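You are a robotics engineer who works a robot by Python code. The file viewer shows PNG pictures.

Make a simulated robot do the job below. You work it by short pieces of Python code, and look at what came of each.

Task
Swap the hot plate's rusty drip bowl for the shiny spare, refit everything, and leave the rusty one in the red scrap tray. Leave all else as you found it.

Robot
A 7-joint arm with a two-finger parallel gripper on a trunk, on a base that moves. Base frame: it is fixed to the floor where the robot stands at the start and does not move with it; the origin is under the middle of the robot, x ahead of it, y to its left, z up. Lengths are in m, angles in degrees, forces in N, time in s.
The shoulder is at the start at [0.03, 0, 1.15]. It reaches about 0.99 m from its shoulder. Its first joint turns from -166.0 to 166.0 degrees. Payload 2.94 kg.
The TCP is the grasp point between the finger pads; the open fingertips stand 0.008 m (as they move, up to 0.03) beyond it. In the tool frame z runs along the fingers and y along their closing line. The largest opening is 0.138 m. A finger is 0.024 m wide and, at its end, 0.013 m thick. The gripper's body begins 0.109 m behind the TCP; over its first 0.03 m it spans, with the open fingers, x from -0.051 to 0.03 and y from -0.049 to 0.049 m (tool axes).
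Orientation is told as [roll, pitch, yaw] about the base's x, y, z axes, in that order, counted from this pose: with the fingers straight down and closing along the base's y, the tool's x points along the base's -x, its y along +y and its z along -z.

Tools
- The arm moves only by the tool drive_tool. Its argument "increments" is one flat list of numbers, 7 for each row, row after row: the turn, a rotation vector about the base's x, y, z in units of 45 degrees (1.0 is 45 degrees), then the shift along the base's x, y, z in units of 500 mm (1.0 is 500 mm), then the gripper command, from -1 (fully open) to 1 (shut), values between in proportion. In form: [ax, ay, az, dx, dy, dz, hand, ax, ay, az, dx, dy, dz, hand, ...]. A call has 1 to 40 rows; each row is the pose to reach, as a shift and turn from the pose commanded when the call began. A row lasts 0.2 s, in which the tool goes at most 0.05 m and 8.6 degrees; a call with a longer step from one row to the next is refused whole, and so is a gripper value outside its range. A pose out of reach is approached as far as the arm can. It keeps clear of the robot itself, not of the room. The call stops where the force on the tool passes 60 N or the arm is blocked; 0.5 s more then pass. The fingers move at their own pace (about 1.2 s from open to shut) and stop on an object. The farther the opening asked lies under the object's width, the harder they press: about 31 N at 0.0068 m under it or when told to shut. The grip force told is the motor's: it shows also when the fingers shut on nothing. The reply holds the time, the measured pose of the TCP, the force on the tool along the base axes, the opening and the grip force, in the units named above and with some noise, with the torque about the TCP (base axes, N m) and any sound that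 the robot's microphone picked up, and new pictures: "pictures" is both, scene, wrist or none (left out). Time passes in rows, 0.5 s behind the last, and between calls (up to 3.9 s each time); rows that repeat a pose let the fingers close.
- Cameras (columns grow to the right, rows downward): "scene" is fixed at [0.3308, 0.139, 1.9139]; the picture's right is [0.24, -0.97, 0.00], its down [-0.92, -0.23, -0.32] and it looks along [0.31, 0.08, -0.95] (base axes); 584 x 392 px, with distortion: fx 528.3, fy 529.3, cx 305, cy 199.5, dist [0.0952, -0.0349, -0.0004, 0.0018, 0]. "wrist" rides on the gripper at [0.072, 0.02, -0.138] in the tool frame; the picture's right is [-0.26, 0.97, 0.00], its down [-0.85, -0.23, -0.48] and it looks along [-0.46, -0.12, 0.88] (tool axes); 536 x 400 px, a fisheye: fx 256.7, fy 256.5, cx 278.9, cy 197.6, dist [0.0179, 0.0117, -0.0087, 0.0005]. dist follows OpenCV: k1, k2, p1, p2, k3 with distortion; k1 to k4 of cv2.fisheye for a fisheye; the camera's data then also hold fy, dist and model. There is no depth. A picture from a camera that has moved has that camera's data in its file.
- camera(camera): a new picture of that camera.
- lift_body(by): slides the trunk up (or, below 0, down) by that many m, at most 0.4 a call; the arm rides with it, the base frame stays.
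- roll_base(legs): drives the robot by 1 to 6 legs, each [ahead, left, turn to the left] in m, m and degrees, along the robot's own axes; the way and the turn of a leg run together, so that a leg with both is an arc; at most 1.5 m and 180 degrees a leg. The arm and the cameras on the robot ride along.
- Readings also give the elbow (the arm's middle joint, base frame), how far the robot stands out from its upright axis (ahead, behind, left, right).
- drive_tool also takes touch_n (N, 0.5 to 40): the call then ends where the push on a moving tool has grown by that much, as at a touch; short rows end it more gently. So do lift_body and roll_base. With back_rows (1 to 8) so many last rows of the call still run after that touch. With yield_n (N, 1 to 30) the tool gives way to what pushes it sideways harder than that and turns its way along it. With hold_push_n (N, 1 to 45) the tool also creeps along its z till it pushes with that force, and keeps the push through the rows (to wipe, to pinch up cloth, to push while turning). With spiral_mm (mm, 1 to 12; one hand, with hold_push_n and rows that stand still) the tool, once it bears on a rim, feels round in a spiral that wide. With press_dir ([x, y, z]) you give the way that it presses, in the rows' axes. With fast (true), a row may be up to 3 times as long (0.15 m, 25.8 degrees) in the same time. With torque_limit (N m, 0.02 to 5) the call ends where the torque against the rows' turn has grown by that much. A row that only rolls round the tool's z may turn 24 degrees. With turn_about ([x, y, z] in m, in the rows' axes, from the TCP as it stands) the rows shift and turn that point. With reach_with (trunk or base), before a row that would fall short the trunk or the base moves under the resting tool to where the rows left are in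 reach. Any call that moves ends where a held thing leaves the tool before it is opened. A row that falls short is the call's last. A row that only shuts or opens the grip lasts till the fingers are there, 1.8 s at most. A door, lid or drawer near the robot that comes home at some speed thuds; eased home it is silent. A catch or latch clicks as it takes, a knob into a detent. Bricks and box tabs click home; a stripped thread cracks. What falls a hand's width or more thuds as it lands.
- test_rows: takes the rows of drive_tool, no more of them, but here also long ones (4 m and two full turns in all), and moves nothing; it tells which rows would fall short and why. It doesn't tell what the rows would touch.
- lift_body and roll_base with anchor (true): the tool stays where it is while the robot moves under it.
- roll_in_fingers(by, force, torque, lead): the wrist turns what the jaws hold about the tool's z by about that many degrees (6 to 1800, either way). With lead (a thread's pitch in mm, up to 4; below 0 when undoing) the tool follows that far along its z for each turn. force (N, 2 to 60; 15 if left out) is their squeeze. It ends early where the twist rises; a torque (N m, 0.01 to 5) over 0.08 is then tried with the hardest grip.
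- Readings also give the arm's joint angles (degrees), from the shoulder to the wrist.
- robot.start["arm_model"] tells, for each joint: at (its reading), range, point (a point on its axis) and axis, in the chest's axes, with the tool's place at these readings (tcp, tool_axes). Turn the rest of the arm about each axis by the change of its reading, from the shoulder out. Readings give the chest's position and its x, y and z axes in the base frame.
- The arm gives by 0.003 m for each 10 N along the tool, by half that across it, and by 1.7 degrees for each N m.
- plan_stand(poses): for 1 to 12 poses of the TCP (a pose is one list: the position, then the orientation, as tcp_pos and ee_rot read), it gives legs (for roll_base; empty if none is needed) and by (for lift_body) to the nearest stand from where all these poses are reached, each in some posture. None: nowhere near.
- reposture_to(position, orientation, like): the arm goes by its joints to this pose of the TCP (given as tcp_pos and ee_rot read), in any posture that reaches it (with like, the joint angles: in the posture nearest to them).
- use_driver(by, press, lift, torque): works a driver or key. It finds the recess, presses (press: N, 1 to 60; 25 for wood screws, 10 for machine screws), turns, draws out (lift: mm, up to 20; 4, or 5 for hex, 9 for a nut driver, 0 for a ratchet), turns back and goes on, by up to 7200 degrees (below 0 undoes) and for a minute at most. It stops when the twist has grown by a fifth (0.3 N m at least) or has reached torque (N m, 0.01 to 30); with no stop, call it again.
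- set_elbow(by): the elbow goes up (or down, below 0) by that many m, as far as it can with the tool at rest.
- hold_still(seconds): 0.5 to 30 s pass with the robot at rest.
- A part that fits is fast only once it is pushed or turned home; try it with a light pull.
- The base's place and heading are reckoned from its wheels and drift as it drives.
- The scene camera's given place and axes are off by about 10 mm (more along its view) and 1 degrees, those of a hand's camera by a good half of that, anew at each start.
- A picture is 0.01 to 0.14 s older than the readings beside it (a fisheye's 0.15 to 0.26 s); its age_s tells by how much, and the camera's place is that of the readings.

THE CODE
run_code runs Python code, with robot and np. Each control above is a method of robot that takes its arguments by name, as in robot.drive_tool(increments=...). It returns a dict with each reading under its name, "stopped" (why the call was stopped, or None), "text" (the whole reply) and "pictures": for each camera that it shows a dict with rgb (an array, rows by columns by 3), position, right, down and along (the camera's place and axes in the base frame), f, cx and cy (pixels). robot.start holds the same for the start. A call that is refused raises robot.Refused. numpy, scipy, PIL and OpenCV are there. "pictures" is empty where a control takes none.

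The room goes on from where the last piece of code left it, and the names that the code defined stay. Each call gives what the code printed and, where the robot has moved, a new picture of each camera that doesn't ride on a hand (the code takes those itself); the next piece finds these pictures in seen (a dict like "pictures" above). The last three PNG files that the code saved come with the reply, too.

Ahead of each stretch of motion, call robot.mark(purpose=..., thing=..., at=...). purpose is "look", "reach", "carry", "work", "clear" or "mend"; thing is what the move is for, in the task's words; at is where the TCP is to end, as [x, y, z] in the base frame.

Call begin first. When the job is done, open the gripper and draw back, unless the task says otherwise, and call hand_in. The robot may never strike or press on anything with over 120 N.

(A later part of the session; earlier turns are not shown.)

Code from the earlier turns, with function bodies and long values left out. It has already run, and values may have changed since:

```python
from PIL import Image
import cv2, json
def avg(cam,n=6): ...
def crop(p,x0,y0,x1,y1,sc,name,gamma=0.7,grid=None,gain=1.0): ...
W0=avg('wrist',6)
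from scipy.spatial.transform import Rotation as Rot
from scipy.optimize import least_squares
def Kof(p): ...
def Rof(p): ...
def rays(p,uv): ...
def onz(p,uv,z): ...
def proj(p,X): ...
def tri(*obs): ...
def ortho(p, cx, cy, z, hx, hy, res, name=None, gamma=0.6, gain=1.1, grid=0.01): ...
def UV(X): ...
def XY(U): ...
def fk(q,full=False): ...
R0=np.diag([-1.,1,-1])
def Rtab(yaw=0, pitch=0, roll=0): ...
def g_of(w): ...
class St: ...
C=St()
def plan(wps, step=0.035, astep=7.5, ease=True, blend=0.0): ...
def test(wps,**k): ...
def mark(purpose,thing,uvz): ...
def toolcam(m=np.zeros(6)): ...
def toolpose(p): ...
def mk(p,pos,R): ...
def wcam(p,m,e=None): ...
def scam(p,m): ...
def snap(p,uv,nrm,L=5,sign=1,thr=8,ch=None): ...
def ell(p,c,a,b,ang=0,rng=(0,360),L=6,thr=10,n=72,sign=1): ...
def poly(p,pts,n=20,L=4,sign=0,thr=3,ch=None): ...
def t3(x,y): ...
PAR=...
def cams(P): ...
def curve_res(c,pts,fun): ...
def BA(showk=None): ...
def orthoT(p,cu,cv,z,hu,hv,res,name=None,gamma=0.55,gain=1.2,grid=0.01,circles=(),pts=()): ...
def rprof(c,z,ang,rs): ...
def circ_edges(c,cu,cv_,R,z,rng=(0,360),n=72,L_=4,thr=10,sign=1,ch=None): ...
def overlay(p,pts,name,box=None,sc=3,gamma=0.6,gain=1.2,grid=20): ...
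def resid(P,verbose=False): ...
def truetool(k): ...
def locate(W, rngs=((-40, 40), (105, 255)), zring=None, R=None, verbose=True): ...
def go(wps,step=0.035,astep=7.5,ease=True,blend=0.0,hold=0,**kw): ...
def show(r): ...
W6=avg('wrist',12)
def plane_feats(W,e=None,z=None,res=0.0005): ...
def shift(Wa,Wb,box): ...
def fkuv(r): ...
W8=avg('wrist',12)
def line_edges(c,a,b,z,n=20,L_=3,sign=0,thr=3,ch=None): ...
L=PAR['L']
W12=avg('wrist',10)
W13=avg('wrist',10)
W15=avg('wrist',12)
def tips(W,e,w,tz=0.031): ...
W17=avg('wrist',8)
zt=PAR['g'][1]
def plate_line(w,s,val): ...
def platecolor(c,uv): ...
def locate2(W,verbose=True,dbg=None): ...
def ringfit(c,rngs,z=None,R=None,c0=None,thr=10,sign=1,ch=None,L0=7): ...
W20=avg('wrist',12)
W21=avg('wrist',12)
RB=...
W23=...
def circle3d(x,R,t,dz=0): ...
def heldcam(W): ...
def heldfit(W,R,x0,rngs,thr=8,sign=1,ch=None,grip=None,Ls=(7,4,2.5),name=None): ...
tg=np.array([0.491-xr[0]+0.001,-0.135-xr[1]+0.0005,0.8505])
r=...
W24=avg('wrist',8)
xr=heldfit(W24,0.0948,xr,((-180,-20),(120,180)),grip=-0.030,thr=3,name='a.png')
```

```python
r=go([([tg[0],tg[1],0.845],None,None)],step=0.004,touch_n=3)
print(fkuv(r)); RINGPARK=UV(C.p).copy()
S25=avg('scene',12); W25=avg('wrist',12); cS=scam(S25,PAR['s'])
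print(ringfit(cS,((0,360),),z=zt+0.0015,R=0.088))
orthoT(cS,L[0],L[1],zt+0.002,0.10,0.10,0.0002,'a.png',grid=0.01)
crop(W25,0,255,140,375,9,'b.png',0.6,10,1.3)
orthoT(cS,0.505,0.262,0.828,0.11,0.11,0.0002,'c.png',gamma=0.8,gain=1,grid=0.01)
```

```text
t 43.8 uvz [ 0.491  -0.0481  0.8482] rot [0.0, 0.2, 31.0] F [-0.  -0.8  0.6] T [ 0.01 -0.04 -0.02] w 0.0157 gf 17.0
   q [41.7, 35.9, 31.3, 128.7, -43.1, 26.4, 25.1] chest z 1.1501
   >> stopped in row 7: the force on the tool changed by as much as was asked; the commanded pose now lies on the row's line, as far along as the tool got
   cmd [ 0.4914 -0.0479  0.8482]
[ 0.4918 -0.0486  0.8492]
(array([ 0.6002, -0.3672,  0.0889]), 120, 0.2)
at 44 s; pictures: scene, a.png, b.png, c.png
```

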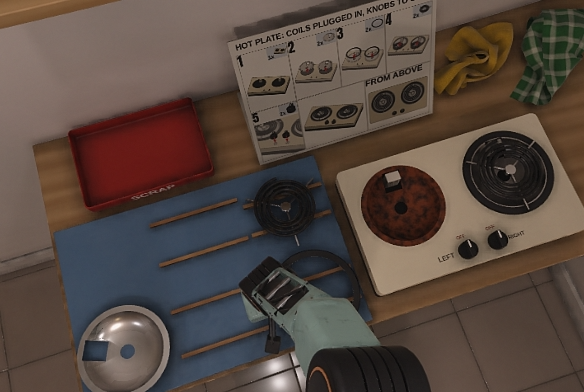

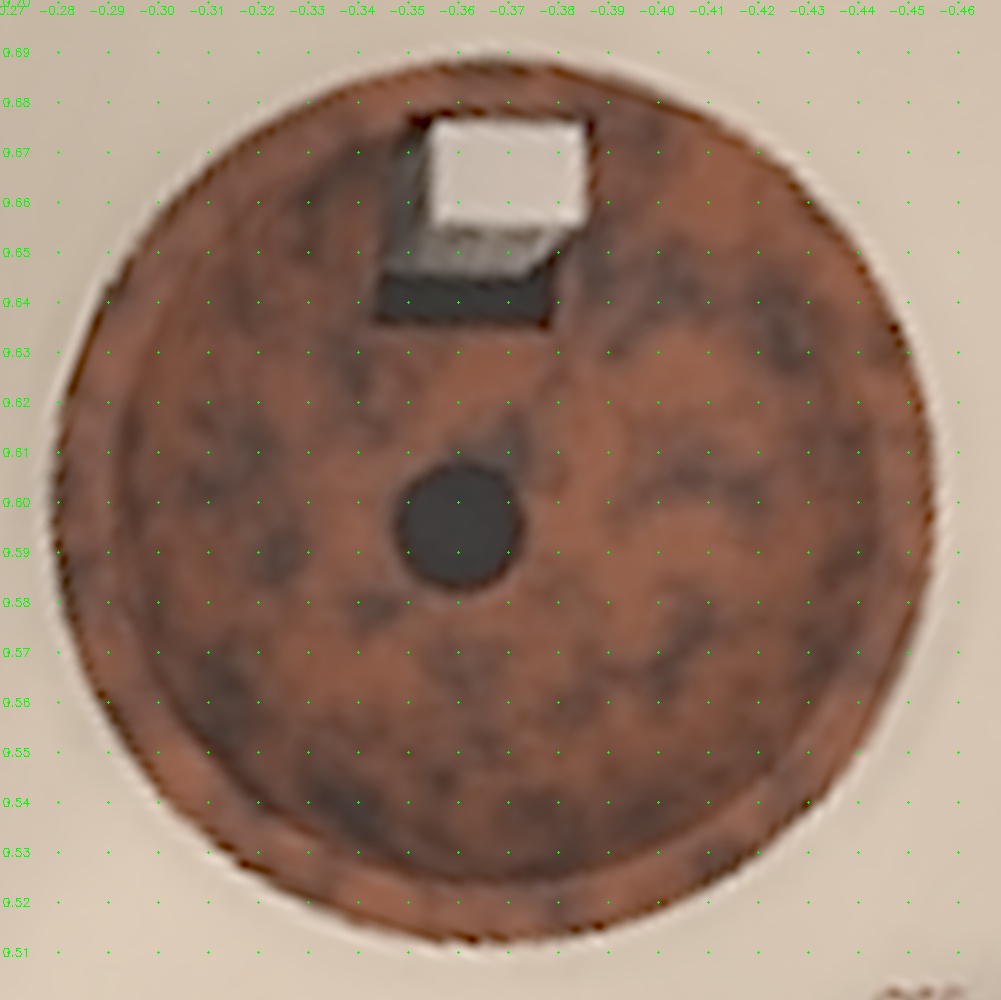

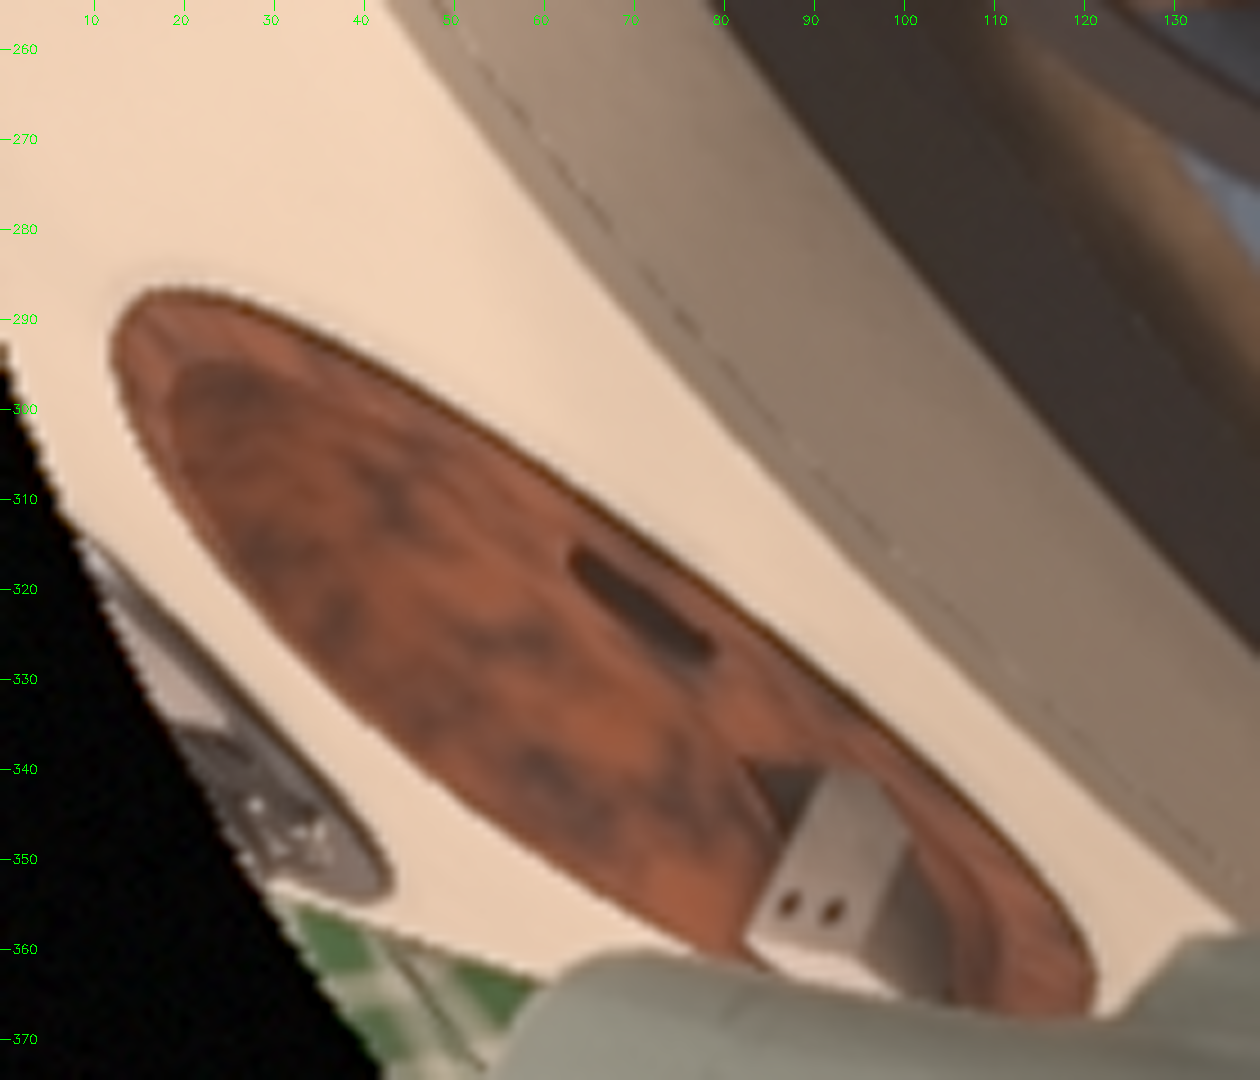

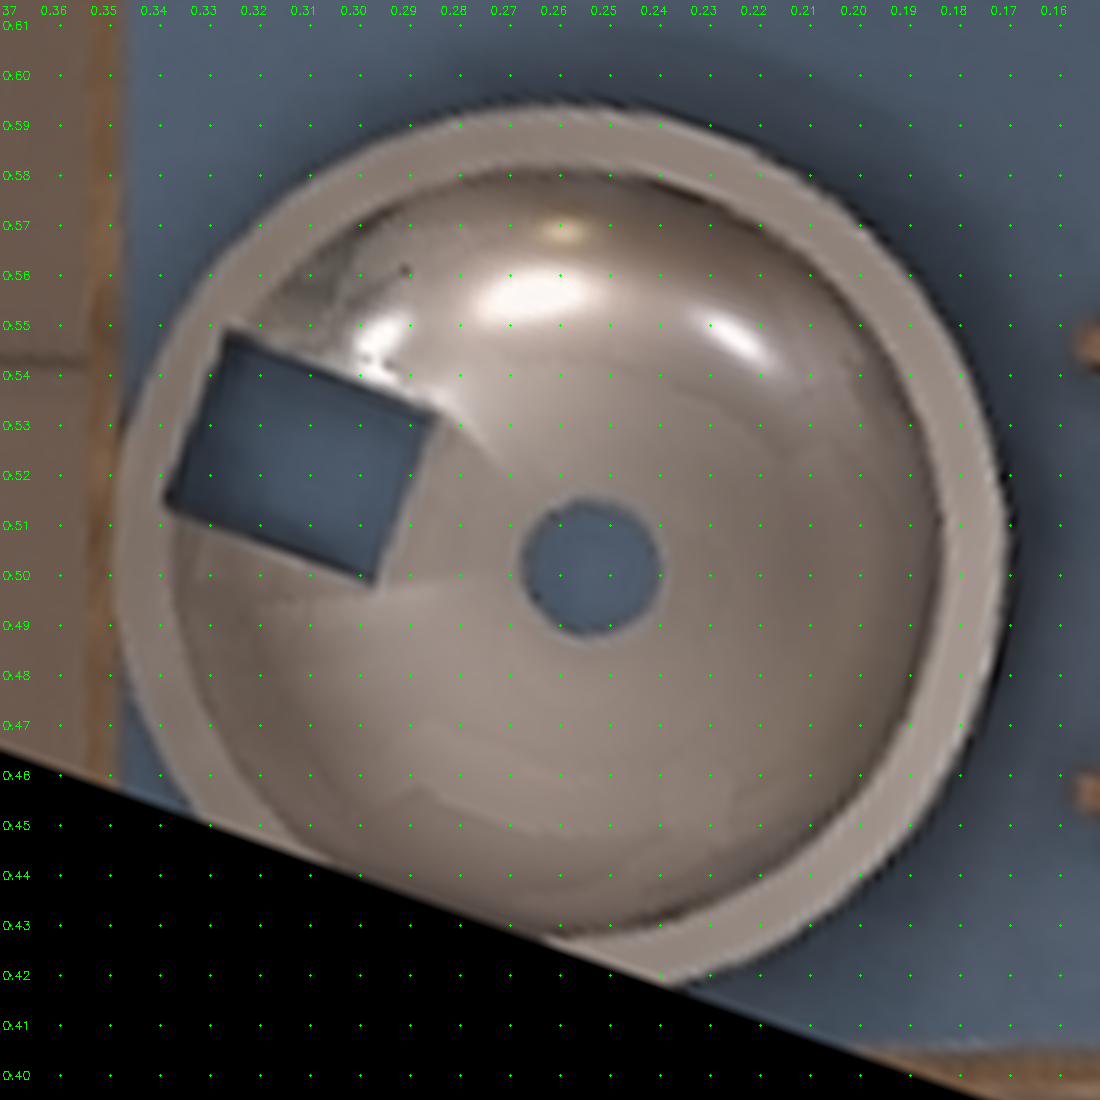

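```python
mark('clear','trim ring',RINGPARK+[0,0,0.03])
r=go([(None,None,g_of(0.022))])
W26=avg('wrist',8); xr_park=heldfit(W26,0.0948,xr,((-180,-100),(120,180)),grip=-0.029,thr=3)
mark('reach','rusty drip bowl',[0.601,-0.2856,0.899])
r=go([(RINGPARK+[0,0,0.035],None,None),([0.545,-0.165,0.935],None,None),([0.601,-0.2856,0.935],None,None),([0.601,-0.2856,0.908],None,None)],step=0.03,blend=0.012,hold=1)
print(fkuv(r))
W27=avg('wrist',12); c27,e27=locate2(W27); bf=ringfit(c27,((-180,-10),(110,180)),z=zt+0.001,R=0.0888); print(bf)
fp=tips(W27,e27,r['width']); print(fp,np.linalg.norm(fp[:,:2]-bf[0][:2],axis=1))
orthoT(c27,L[0],L[1],zt+0.0015,0.10,0.105,0.0002,'a.png',pts=fp[:,:2])
```

```text
t 44.4 uvz [ 0.4911 -0.0484  0.8489] rot [0.0, 0.2, 31.0] F [ 0.3  0.3 -0.4] T [-0.01 -0.02 -0.02] w 0.0222 gf 0.0
   q [41.5, 35.9, 31.3, 128.7, -43.1, 26.3, 25.2] chest z 1.1502
   >> mean force: [0.0, -0.13, 0.22]
   cmd [ 0.4914 -0.0479  0.8482]
centre [ 0.0004 -0.0886 -0.0281] tilt about a,b [-0.55 -2.08] 44 0.45
t 47.4 uvz [ 0.6016 -0.2855  0.9089] rot [0.1, 0.2, 31.0] F [ 0.7 -0.3  0.2] T [-0.    0.01 -0.01] w 0.0222 gf 0.1
   q [58.7, 51.1, 37.1, 84.9, -34.6, 55.9, -11.7] chest z 1.1507
   cmd [ 0.601  -0.2856  0.908 ]
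[ 0.6022 -0.2861  0.9092]
true tcp [ 0.5994 -0.2865  0.9138] rot err [0.3  0.07 0.05] med 0.25 [('back', 33), ('front', 13), ('left', 19)] 47 2
(array([ 0.6009, -0.3675,  0.0895]), 75, 0.11)
[[ 0.6113 -0.2976  0.8827]
 [ 0.6115 -0.2754  0.8829]
 [ 0.5873 -0.2973  0.8828]
 [ 0.5875 -0.2752  0.8829]] [0.0707 0.0928 0.0715 0.0933]
at 47 s; pictures: scene, a.png
```

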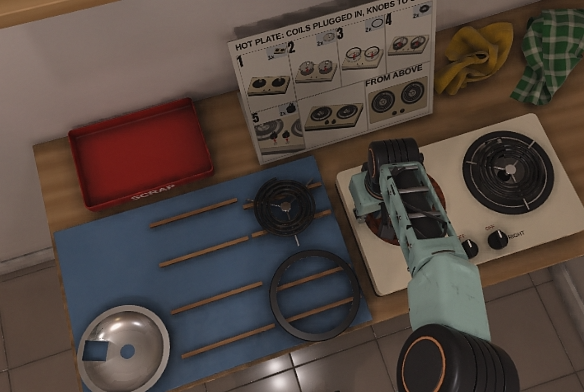

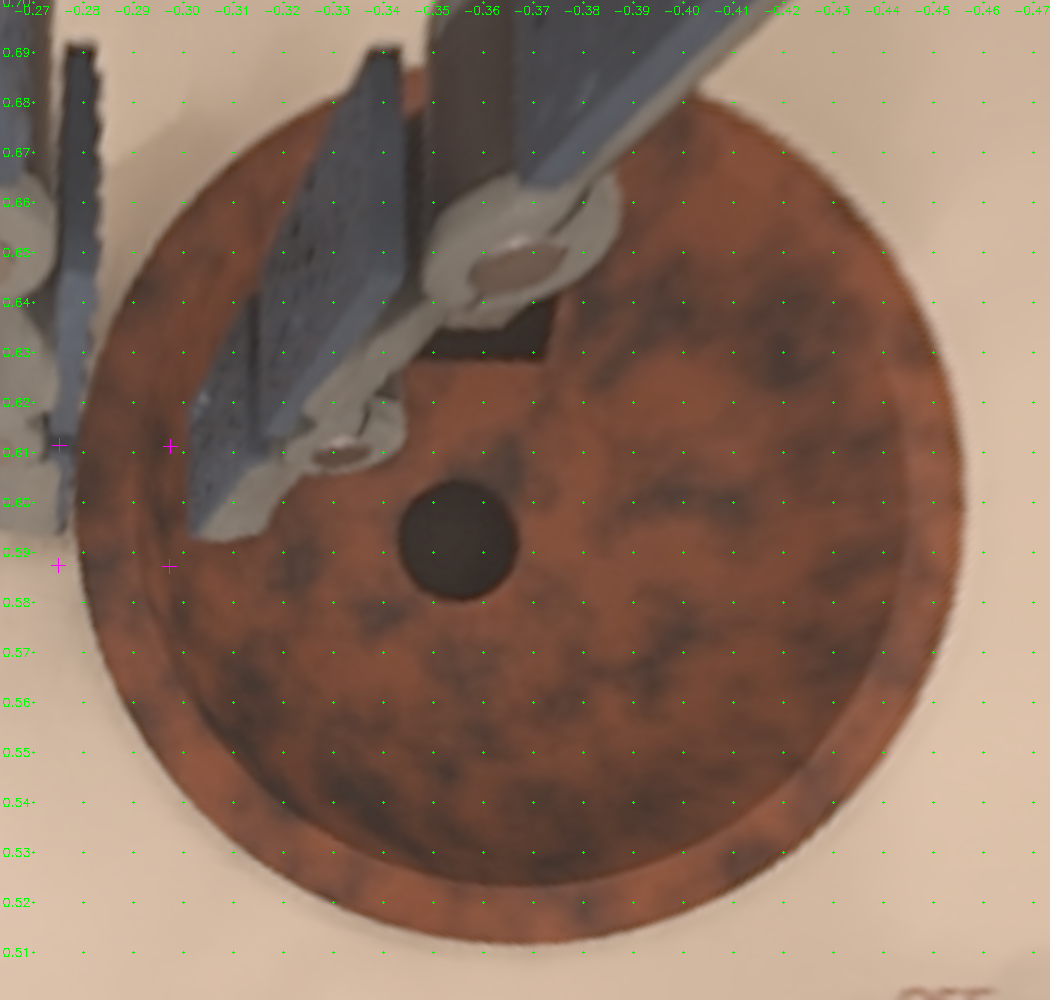

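```python
r=go([([0.6018,-0.2850,0.905],None,None),([0.6018,-0.2850,0.893],None,None)],step=0.003,touch_n=4)
print(fkuv(r))
W28=avg('wrist',10); c28,e28=locate2(W28); bf=ringfit(c28,((-180,-10),(110,180)),z=zt+0.001,R=0.0888); print(bf)
fp=tips(W28,e28,r['width']); print(fp,np.linalg.norm(fp[:,:2]-bf[0][:2],axis=1))
crop(W28,200,110,320,225,8,'a.png',0.6,10,1.6)
```

```text
t 49.2 uvz [ 0.6008 -0.2847  0.8994] rot [0.1, 0.1, 31.0] F [0.6 0.4 1.2] T [ 0.01 -0.03 -0.02] w 0.0222 gf 0.1
   q [58.3, 51.9, 36.4, 85.2, -34.9, 54.7, -11.3] chest z 1.1507
   >> stopped in row 6: the force on the tool changed by as much as was asked; the commanded pose now lies on the row's line, as far along as the tool got
   cmd [ 0.6018 -0.285   0.8994]
[ 0.602  -0.2851  0.8984]
true tcp [ 0.5999 -0.2856  0.8988] rot err [ 0.06  0.04 -0.08] med 0.25 [('back', 33), ('front', 11), ('left', 16)] 36 2
(array([ 0.6011, -0.3677,  0.0896]), 75, 0.14)
[[ 0.6118 -0.2968  0.8677]
 [ 0.612  -0.2746  0.8678]
 [ 0.5878 -0.2965  0.8677]
 [ 0.588  -0.2743  0.8678]] [0.0717 0.0937 0.0724 0.0943]
at 49 s; pictures: scene, a.png
```

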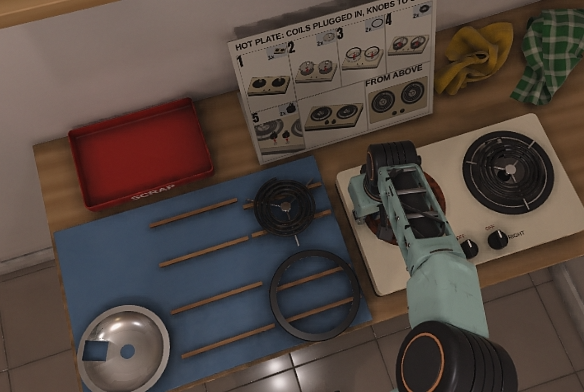

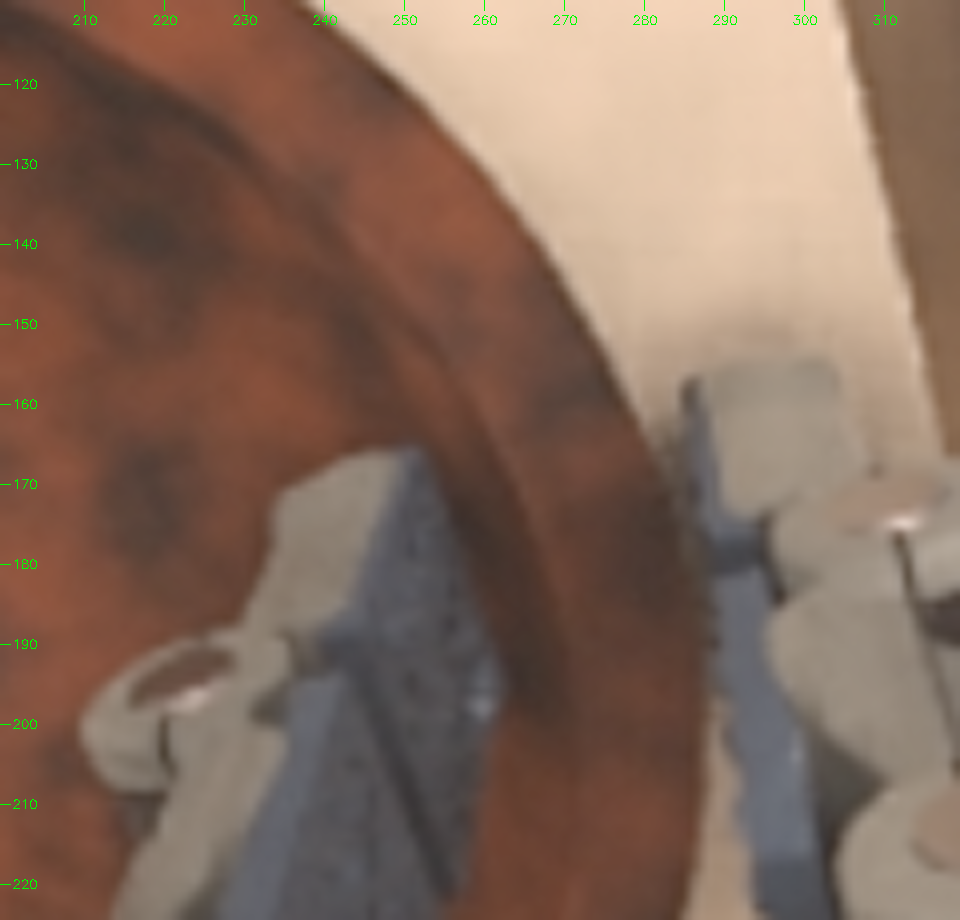

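```python
r=go([([0.6022,-0.2848,0.8984],None,None),(None,None,g_of(0.0105))],hold=2)
print(fkuv(r))
W29=avg('wrist',10); c29,e29=locate2(W29); bf=ringfit(c29,((-180,-10),(110,180)),z=zt+0.001,R=0.0888); print(bf)
Image.fromarray(np.hstack([crop(W,200,110,320,225,7,'a.png',0.6,10,1.6) for W in(W28,W29)])).save('a.png')
```

```text
t 49.8 uvz [ 0.6018 -0.2841  0.8991] rot [0.0, 0.1, 31.0] F [ 0.7 -0.8  4. ] T [-0.03  0.02  0.01] w 0.01 gf 0.1
   q [58.1, 52.0, 36.4, 84.9, -35.0, 54.8, -11.3] chest z 1.1508
   >> mean force: [1.16, -0.72, 3.44]
   cmd [ 0.6022 -0.2848  0.8984]
[ 0.6039 -0.2853  0.8988]
true tcp [ 0.6013 -0.2859  0.8986] rot err [ 0.05 -0.03 -0.07] med 0.29 [('back', 32), ('front', 10), ('left', 17)] 36 2
(array([ 0.6007, -0.3678,  0.0896]), 77, 0.14)
at 50 s; pictures: scene, a.png
```

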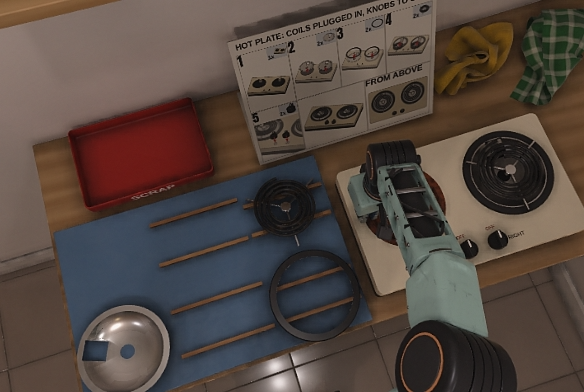

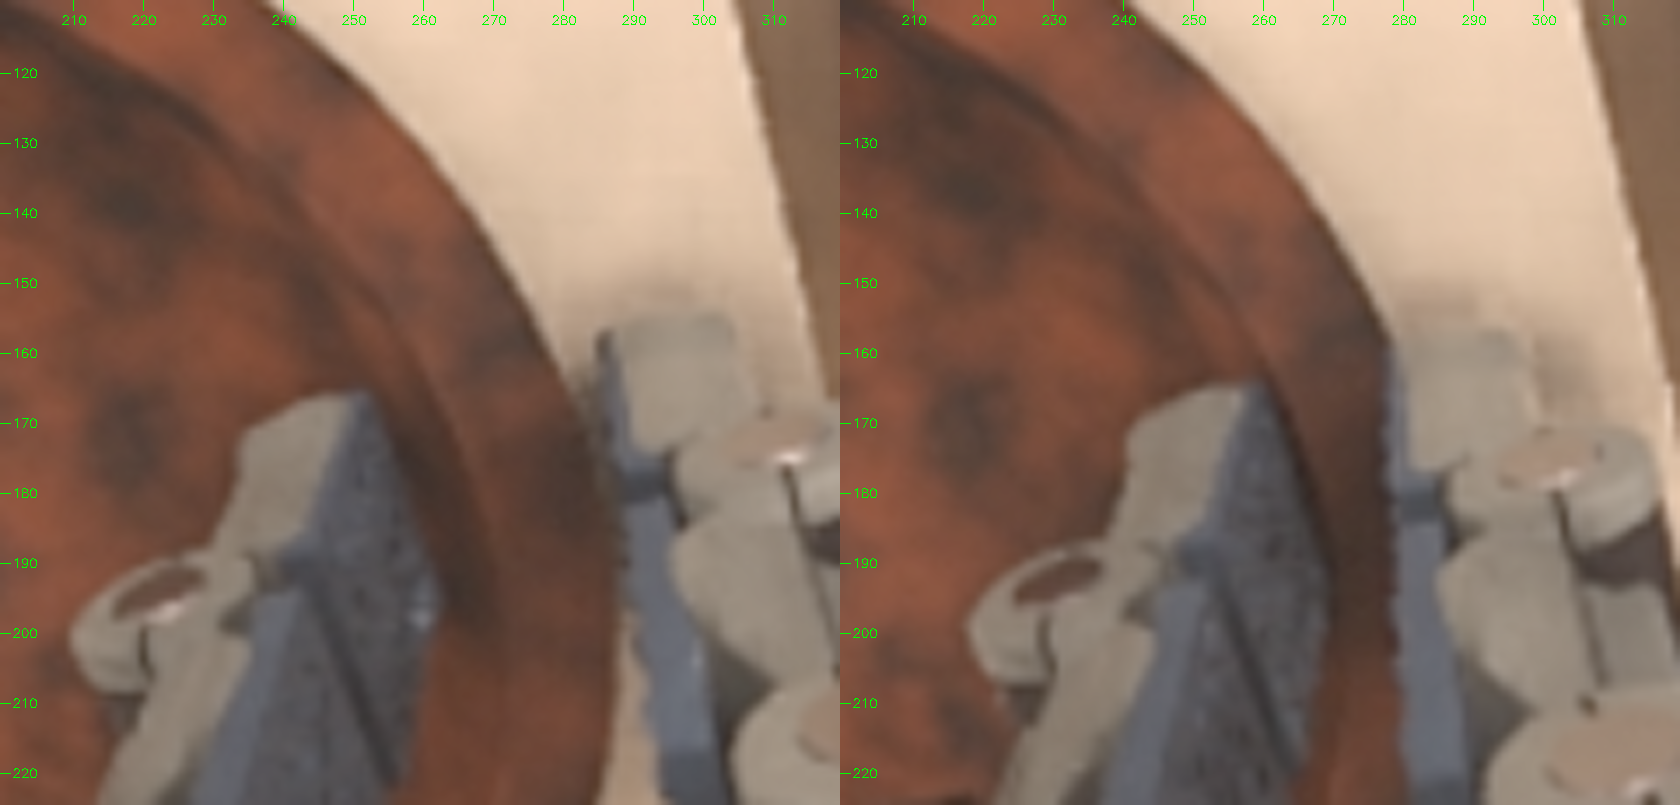

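```python
r=go([(None,None,g_of(0.006))],hold=2)
print(fkuv(r))
W30=avg('wrist',10); c30,e30=locate2(W30); bf=ringfit(c30,((-180,-10),(110,180)),z=zt+0.001,R=0.0888); print(bf)
Image.fromarray(np.hstack([crop(W,220,135,310,215,9,'a.png',0.6,10,1.6) for W in(W29,W30)])).save('a.png')
```

```text
t 51.0 uvz [ 0.6011 -0.2855  0.8982] rot [0.0, 0.0, 31.0] F [ 0.  -1.1  1.9] T [-0.01 -0.03 -0.01] w 0.0033 gf 0.0
   q [58.1, 51.9, 36.3, 85.1, -35.0, 54.6, -11.2] chest z 1.1507
   >> mean force: [-0.11, 0.03, 3.0]
   cmd [ 0.6022 -0.2848  0.8984]
[ 0.6033 -0.2853  0.8986]
true tcp [ 0.6014 -0.2849  0.8986] rot err [ 0.07  0.04 -0.1 ] med 0.26 [('back', 31), ('front', 9)] 37 2
(array([ 0.6009, -0.3682,  0.0896]), 78, 0.12)
at 51 s; pictures: scene, a.png
```

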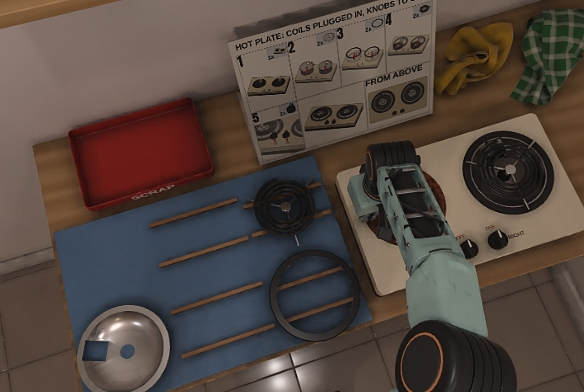

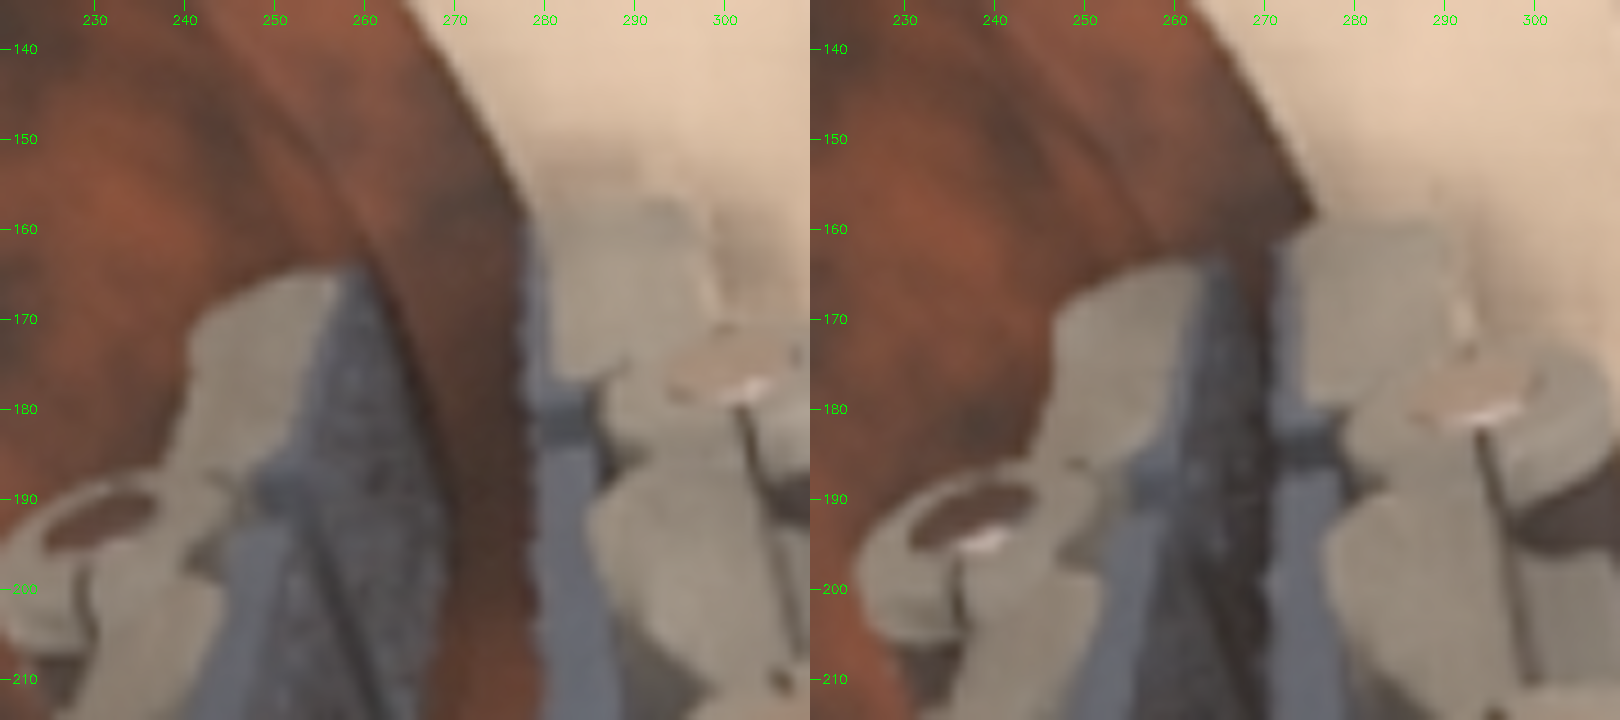

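```python
ims=[(0.0222,W27),(0.0207,W15),(0.0164,W8),(0.010,W29),(0.0033,W30),(0.0001,W17)]
Image.fromarray(np.vstack([np.hstack([crop(W,185,195,350,262,5,'a.png',0.7,10,1.3) for w,W in ims[i:i+2]]) for i in(0,2,4)])).save('a.png')
tc=toolcam(PAR['m'])
def onx(uv,x):
    d=rays(tc,uv)[0]; return tc['position']+d*(x-tc['position'][0])/d[0]
print(onx(t3(270,862),0.015),onx(t3(1455,612),0.015))
def planex(W,x,y0,z0,h=0.012,res=0.0001):
    Y,Z=np.meshgrid(np.arange(y0-h,y0+h,res),np.arange(z0-h,z0+h,res)); uv=proj(tc,np.c_[np.full(Y.size,x),Y.ravel(),Z.ravel()]).astype(np.float32)
    return cv2.remap(W['rgb'].astype(np.float32),uv[:,0].reshape(Y.shape),uv[:,1].reshape(Y.shape),cv2.INTER_CUBIC)[:240,:240]
k0=onx(t3(612,716),0.015); k1=onx(t3(972,639),0.015); print(k0,k1)
row=lambda s,k:np.hstack([planex(W,0.015,k[1]+s*(w-0.0207)/2,k[2]) for w,W in ims])
a=np.clip(np.vstack([row(-1,k0),row(1,k1)])*1.6,0,255).astype(np.uint8); a[120::240,::4]=(0,255,0); a[::4,120::240]=(0,255,0)
Image.fromarray(a).save('b.png')
```

```text
[ 0.015  -0.078  -0.0722] [ 0.015   0.0822 -0.0703]
[ 0.015  -0.0233 -0.0505] [ 0.015   0.0258 -0.0508]
at 51 s; pictures: a.png, b.png
```

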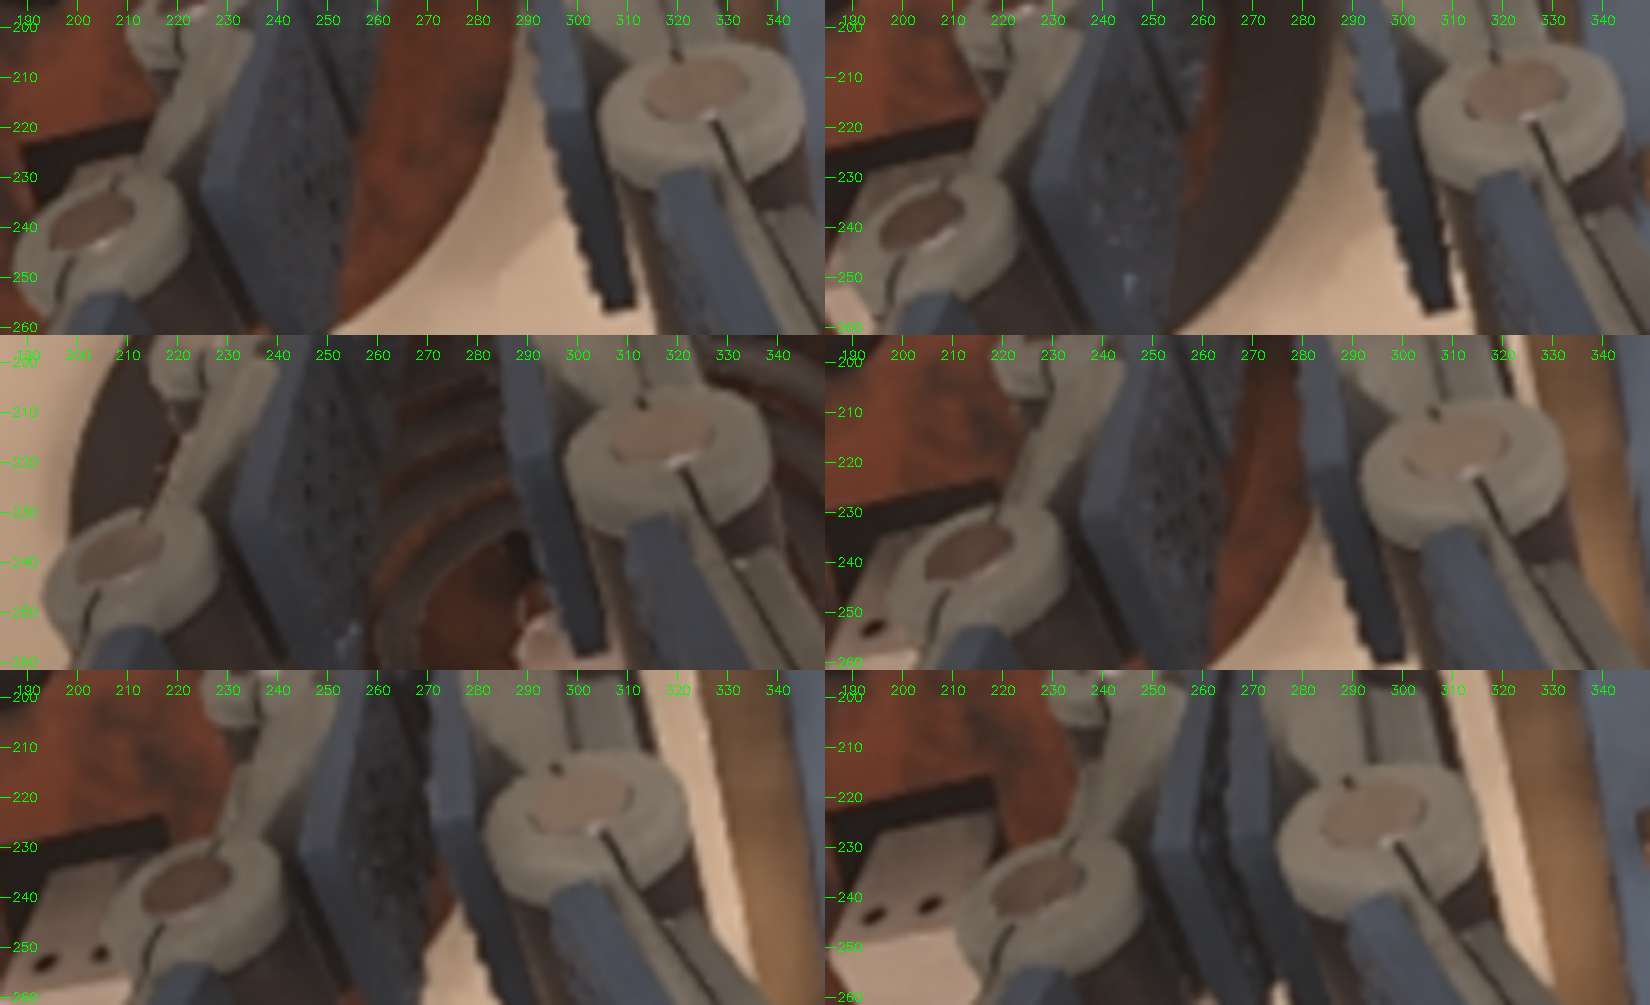

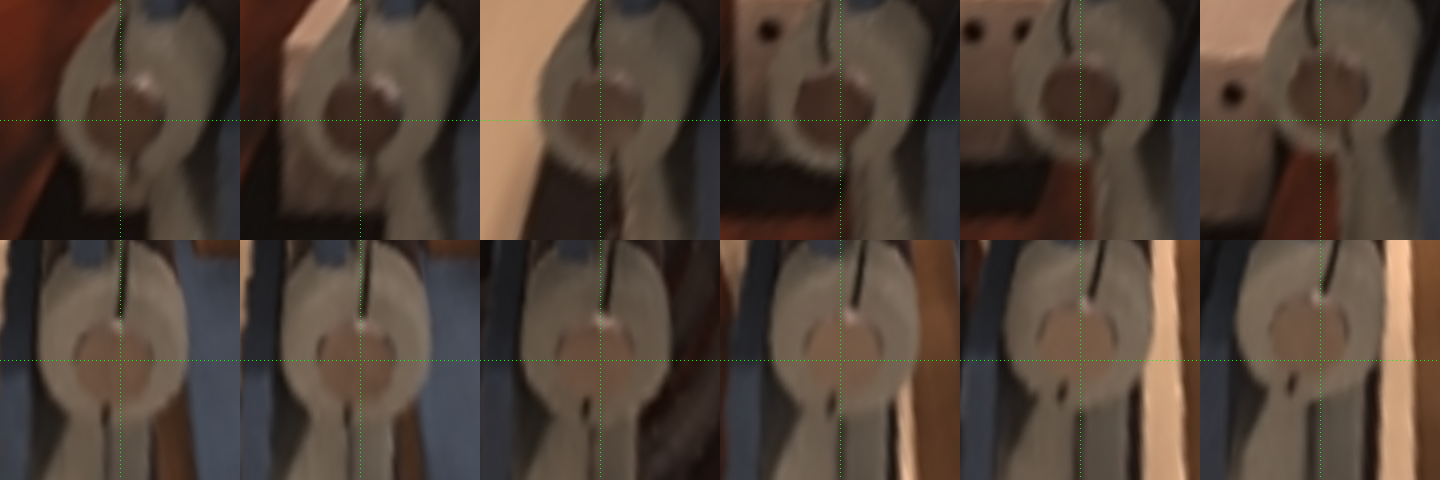

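```python
def planex2(W,x,y0,y1,z0,z1,res=0.00005):
    Y,Z=np.meshgrid(np.arange(y0,y1,res),np.arange(z0,z1,res)); uv=proj(tc,np.c_[np.full(Y.size,x),Y.ravel(),Z.ravel()]).astype(np.float32)
    a=cv2.remap(W['rgb'].astype(np.float32),uv[:,0].reshape(Y.shape),uv[:,1].reshape(Y.shape),cv2.INTER_CUBIC); a=np.clip(a*1.7,0,255).astype(np.uint8)
    for z in np.arange(np.ceil(z0/0.005)*0.005,z1,0.005):
        i=int((z-z0)/res); cv2.putText(a,'%.0f'%(z*1000),(2,i+4),0,0.5,(0,255,0),1)
        for y in np.arange(np.ceil(y0/0.005)*0.005,y1,0.005): cv2.circle(a,(int((y-y0)/res),i),2,(0,255,0),-1)
    return a[:600,:1200]
Image.fromarray(np.vstack([planex2(W8,0.0116,-0.03,0.0301,0.01,0.0401),np.hstack([planex2(W0,0.0116,-0.09,-0.0599,-0.012,0.0181)[:,:600],planex2(W6,0.0116,0.06,0.0901,-0.012,0.0181)[:,:600]])])).save('a.png')
crop(W25,40,290,110,345,16,'b.png',0.7,5,1.3)
```

```text
at 51 s; pictures: a.png, b.png
```

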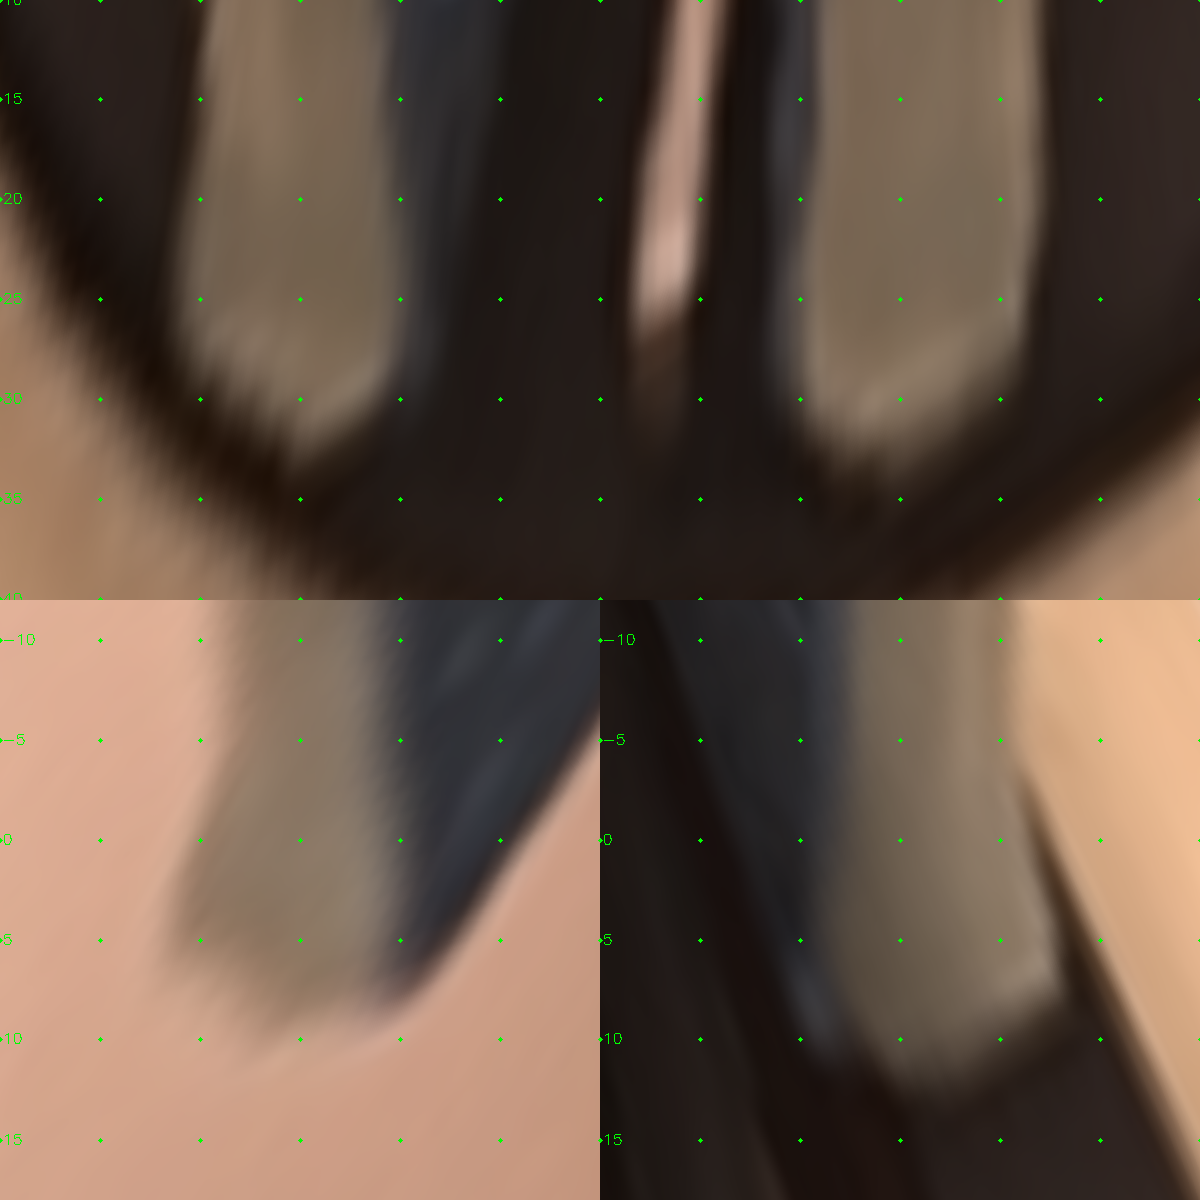

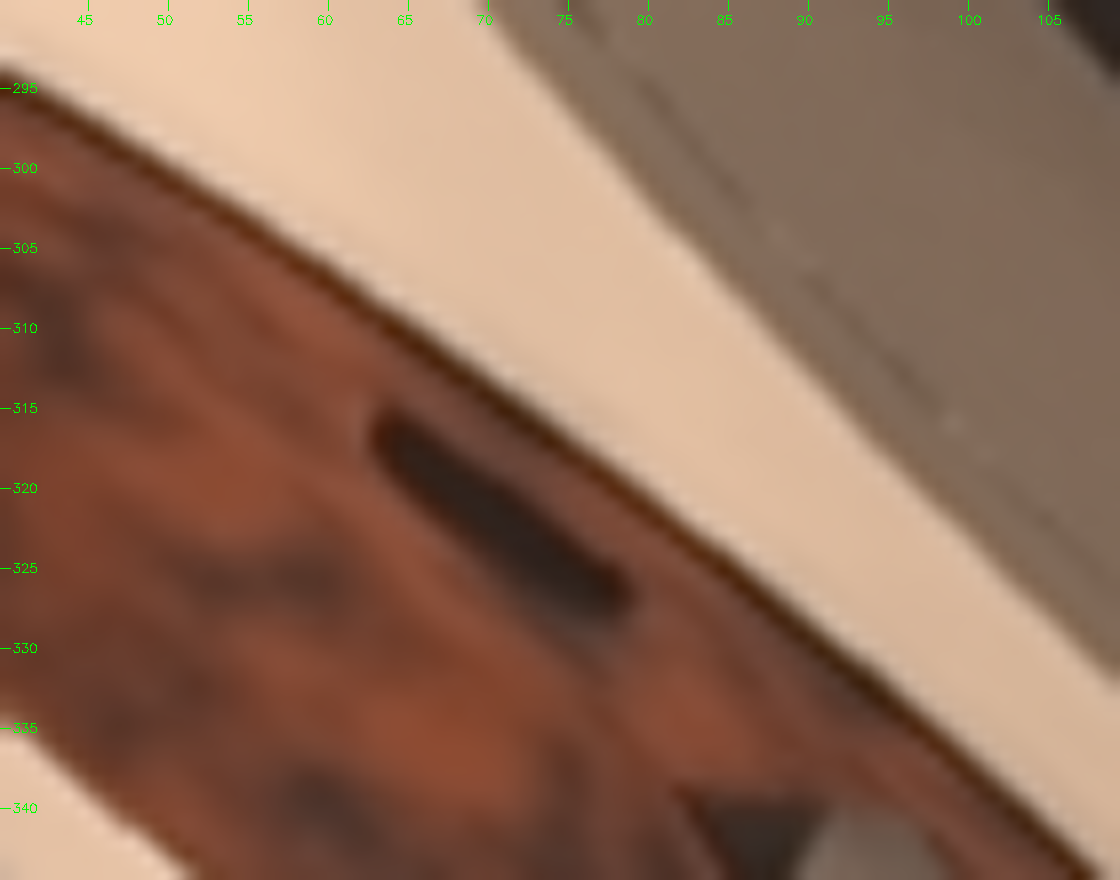

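```python
def planev(c,v,u0,u1,z0,z1,res=0.00006,gain=1.8):
    U,Z=np.meshgrid(np.arange(u0,u1,res),np.arange(z1,z0,-res)); uv=proj(c,XY(np.c_[U.ravel(),np.full(U.size,v),Z.ravel()])).astype(np.float32)
    a=cv2.remap(c['rgb'].astype(np.float32),uv[:,0].reshape(U.shape),uv[:,1].reshape(U.shape),cv2.INTER_CUBIC); a=np.clip(a*gain,0,255).astype(np.uint8)
    for dz in np.arange(-0.035,0.011,0.005):
        i=int((z1-zt-dz)/res); cv2.putText(a,'%.0f'%(dz*1000),(2,i+4),0,0.5,(0,255,0),1)
        for du in np.arange(0.035,0.1,0.005):
            cv2.circle(a,(int((L[0]+du-u0)/res),i),2,(0,255,0),-1); cv2.putText(a,'%.0f'%(du*1000),(int((L[0]+du-u0)/res)-8,14),0,0.5,(0,255,0),1)
    return a
c12,_=locate2(W12); c13,_=locate2(W13); c17,_=locate2(W17)
print(ringfit(c12,((0,170),)),ringfit(c13,((0,170),)))
Image.fromarray(np.vstack([planev(c,-0.3497,0.63,0.70,0.832,0.876) for c in(c12,c17)])).save('a.png')
```

```text
true tcp [ 0.5999 -0.1359  0.8623] rot err [ 0.01 -0.   -0.  ] med 0.15 [('back', 37)] 19 0
true tcp [ 0.5986 -0.1351  0.8498] rot err [ 0.08 -0.   -0.06] med 0.21 [('back', 33)] 16 0
true tcp [ 0.6006 -0.2808  0.9148] rot err [ 0.21  0.04 -0.  ] med 0.35 [('back', 31), ('front', 13)] 46 2
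(array([ 0.6005, -0.3648,  0.0929]), 55, 0.16) (array([ 0.5995, -0.3662,  0.0942]), 51, 0.2)
at 51 s; pictures: a.png
```

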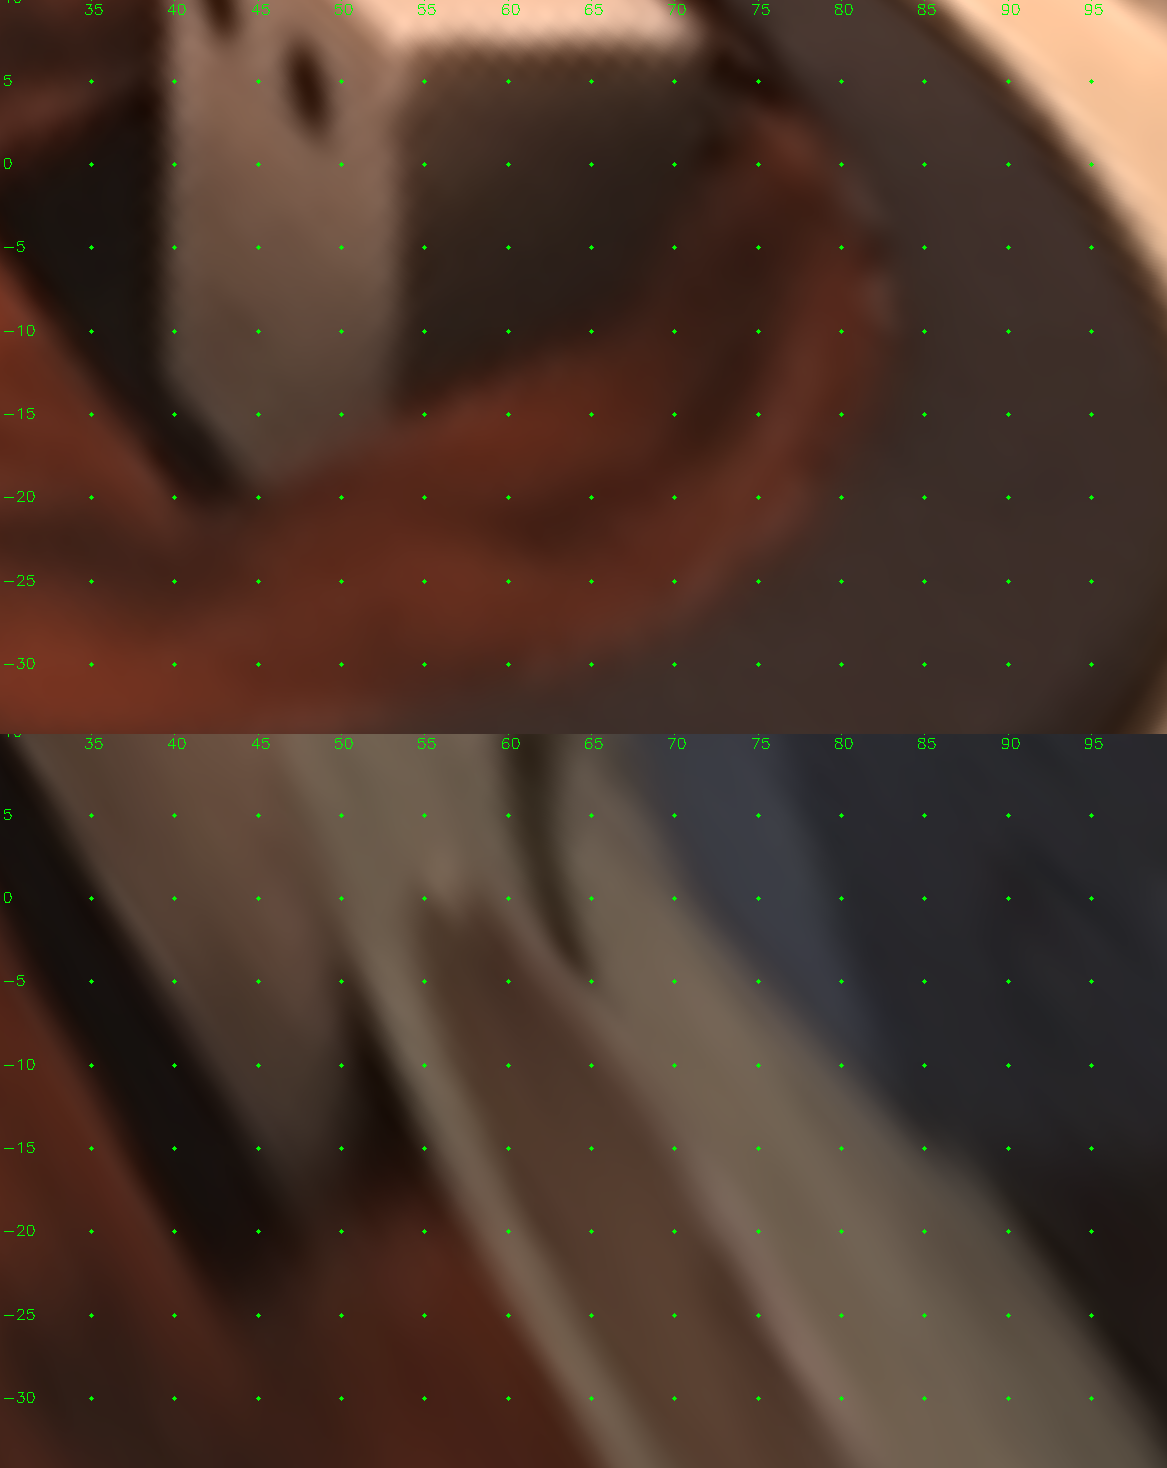

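```python
mark('mend','rusty drip bowl (new grip from inside)',[0.6018,-0.3672,0.877])
r=go([([0.6022,-0.287,0.909],None,None),([0.6020,-0.32,0.915],None,g_of(0.08)),([0.6018,-0.3672,0.908],None,g_of(0.109)),([0.6018,-0.3672,0.895],None,None)],step=0.016,blend=0.006,hold=1)
print(fkuv(r))
W31=avg('wrist',12); c31,e31=locate2(W31); bf=ringfit(c31,((-45,45),(110,250)),z=zt+0.001,R=0.0888); print(bf)
crop(W31,100,10,460,300,4,'a.png',0.6,20,1.3)
a=np.hstack([planex2(W31,0.0116,-0.075,-0.0449,0.0,0.0301)[:,:600],planex2(W31,0.0116,0.045,0.0751,0.0,0.0301)[:,:600]]); Image.fromarray(a).save('b.png')
```

```text
t 53.0 uvz [ 0.6025 -0.3672  0.8948] rot [0.3, -0.1, 31.1] F [ 0.4 -0.6  0.3] T [-0.07 -0.03 -0.03] w 0.109 gf 0.1
   q [60.1, 59.0, 34.8, 70.2, -33.9, 61.0, -21.9] chest z 1.1507
   cmd [ 0.6018 -0.3672  0.895 ]
[ 0.6022 -0.3673  0.8933]
true tcp [ 0.6016 -0.3685  0.8963] rot err [ 0.17  0.08 -0.03] med 0.43 [('back', 35), ('front', 6), ('left', 21)] 46 1
(array([ 0.6009, -0.368 ,  0.0894]), 76, 0.07)
at 53 s; pictures: scene, a.png, b.png
```

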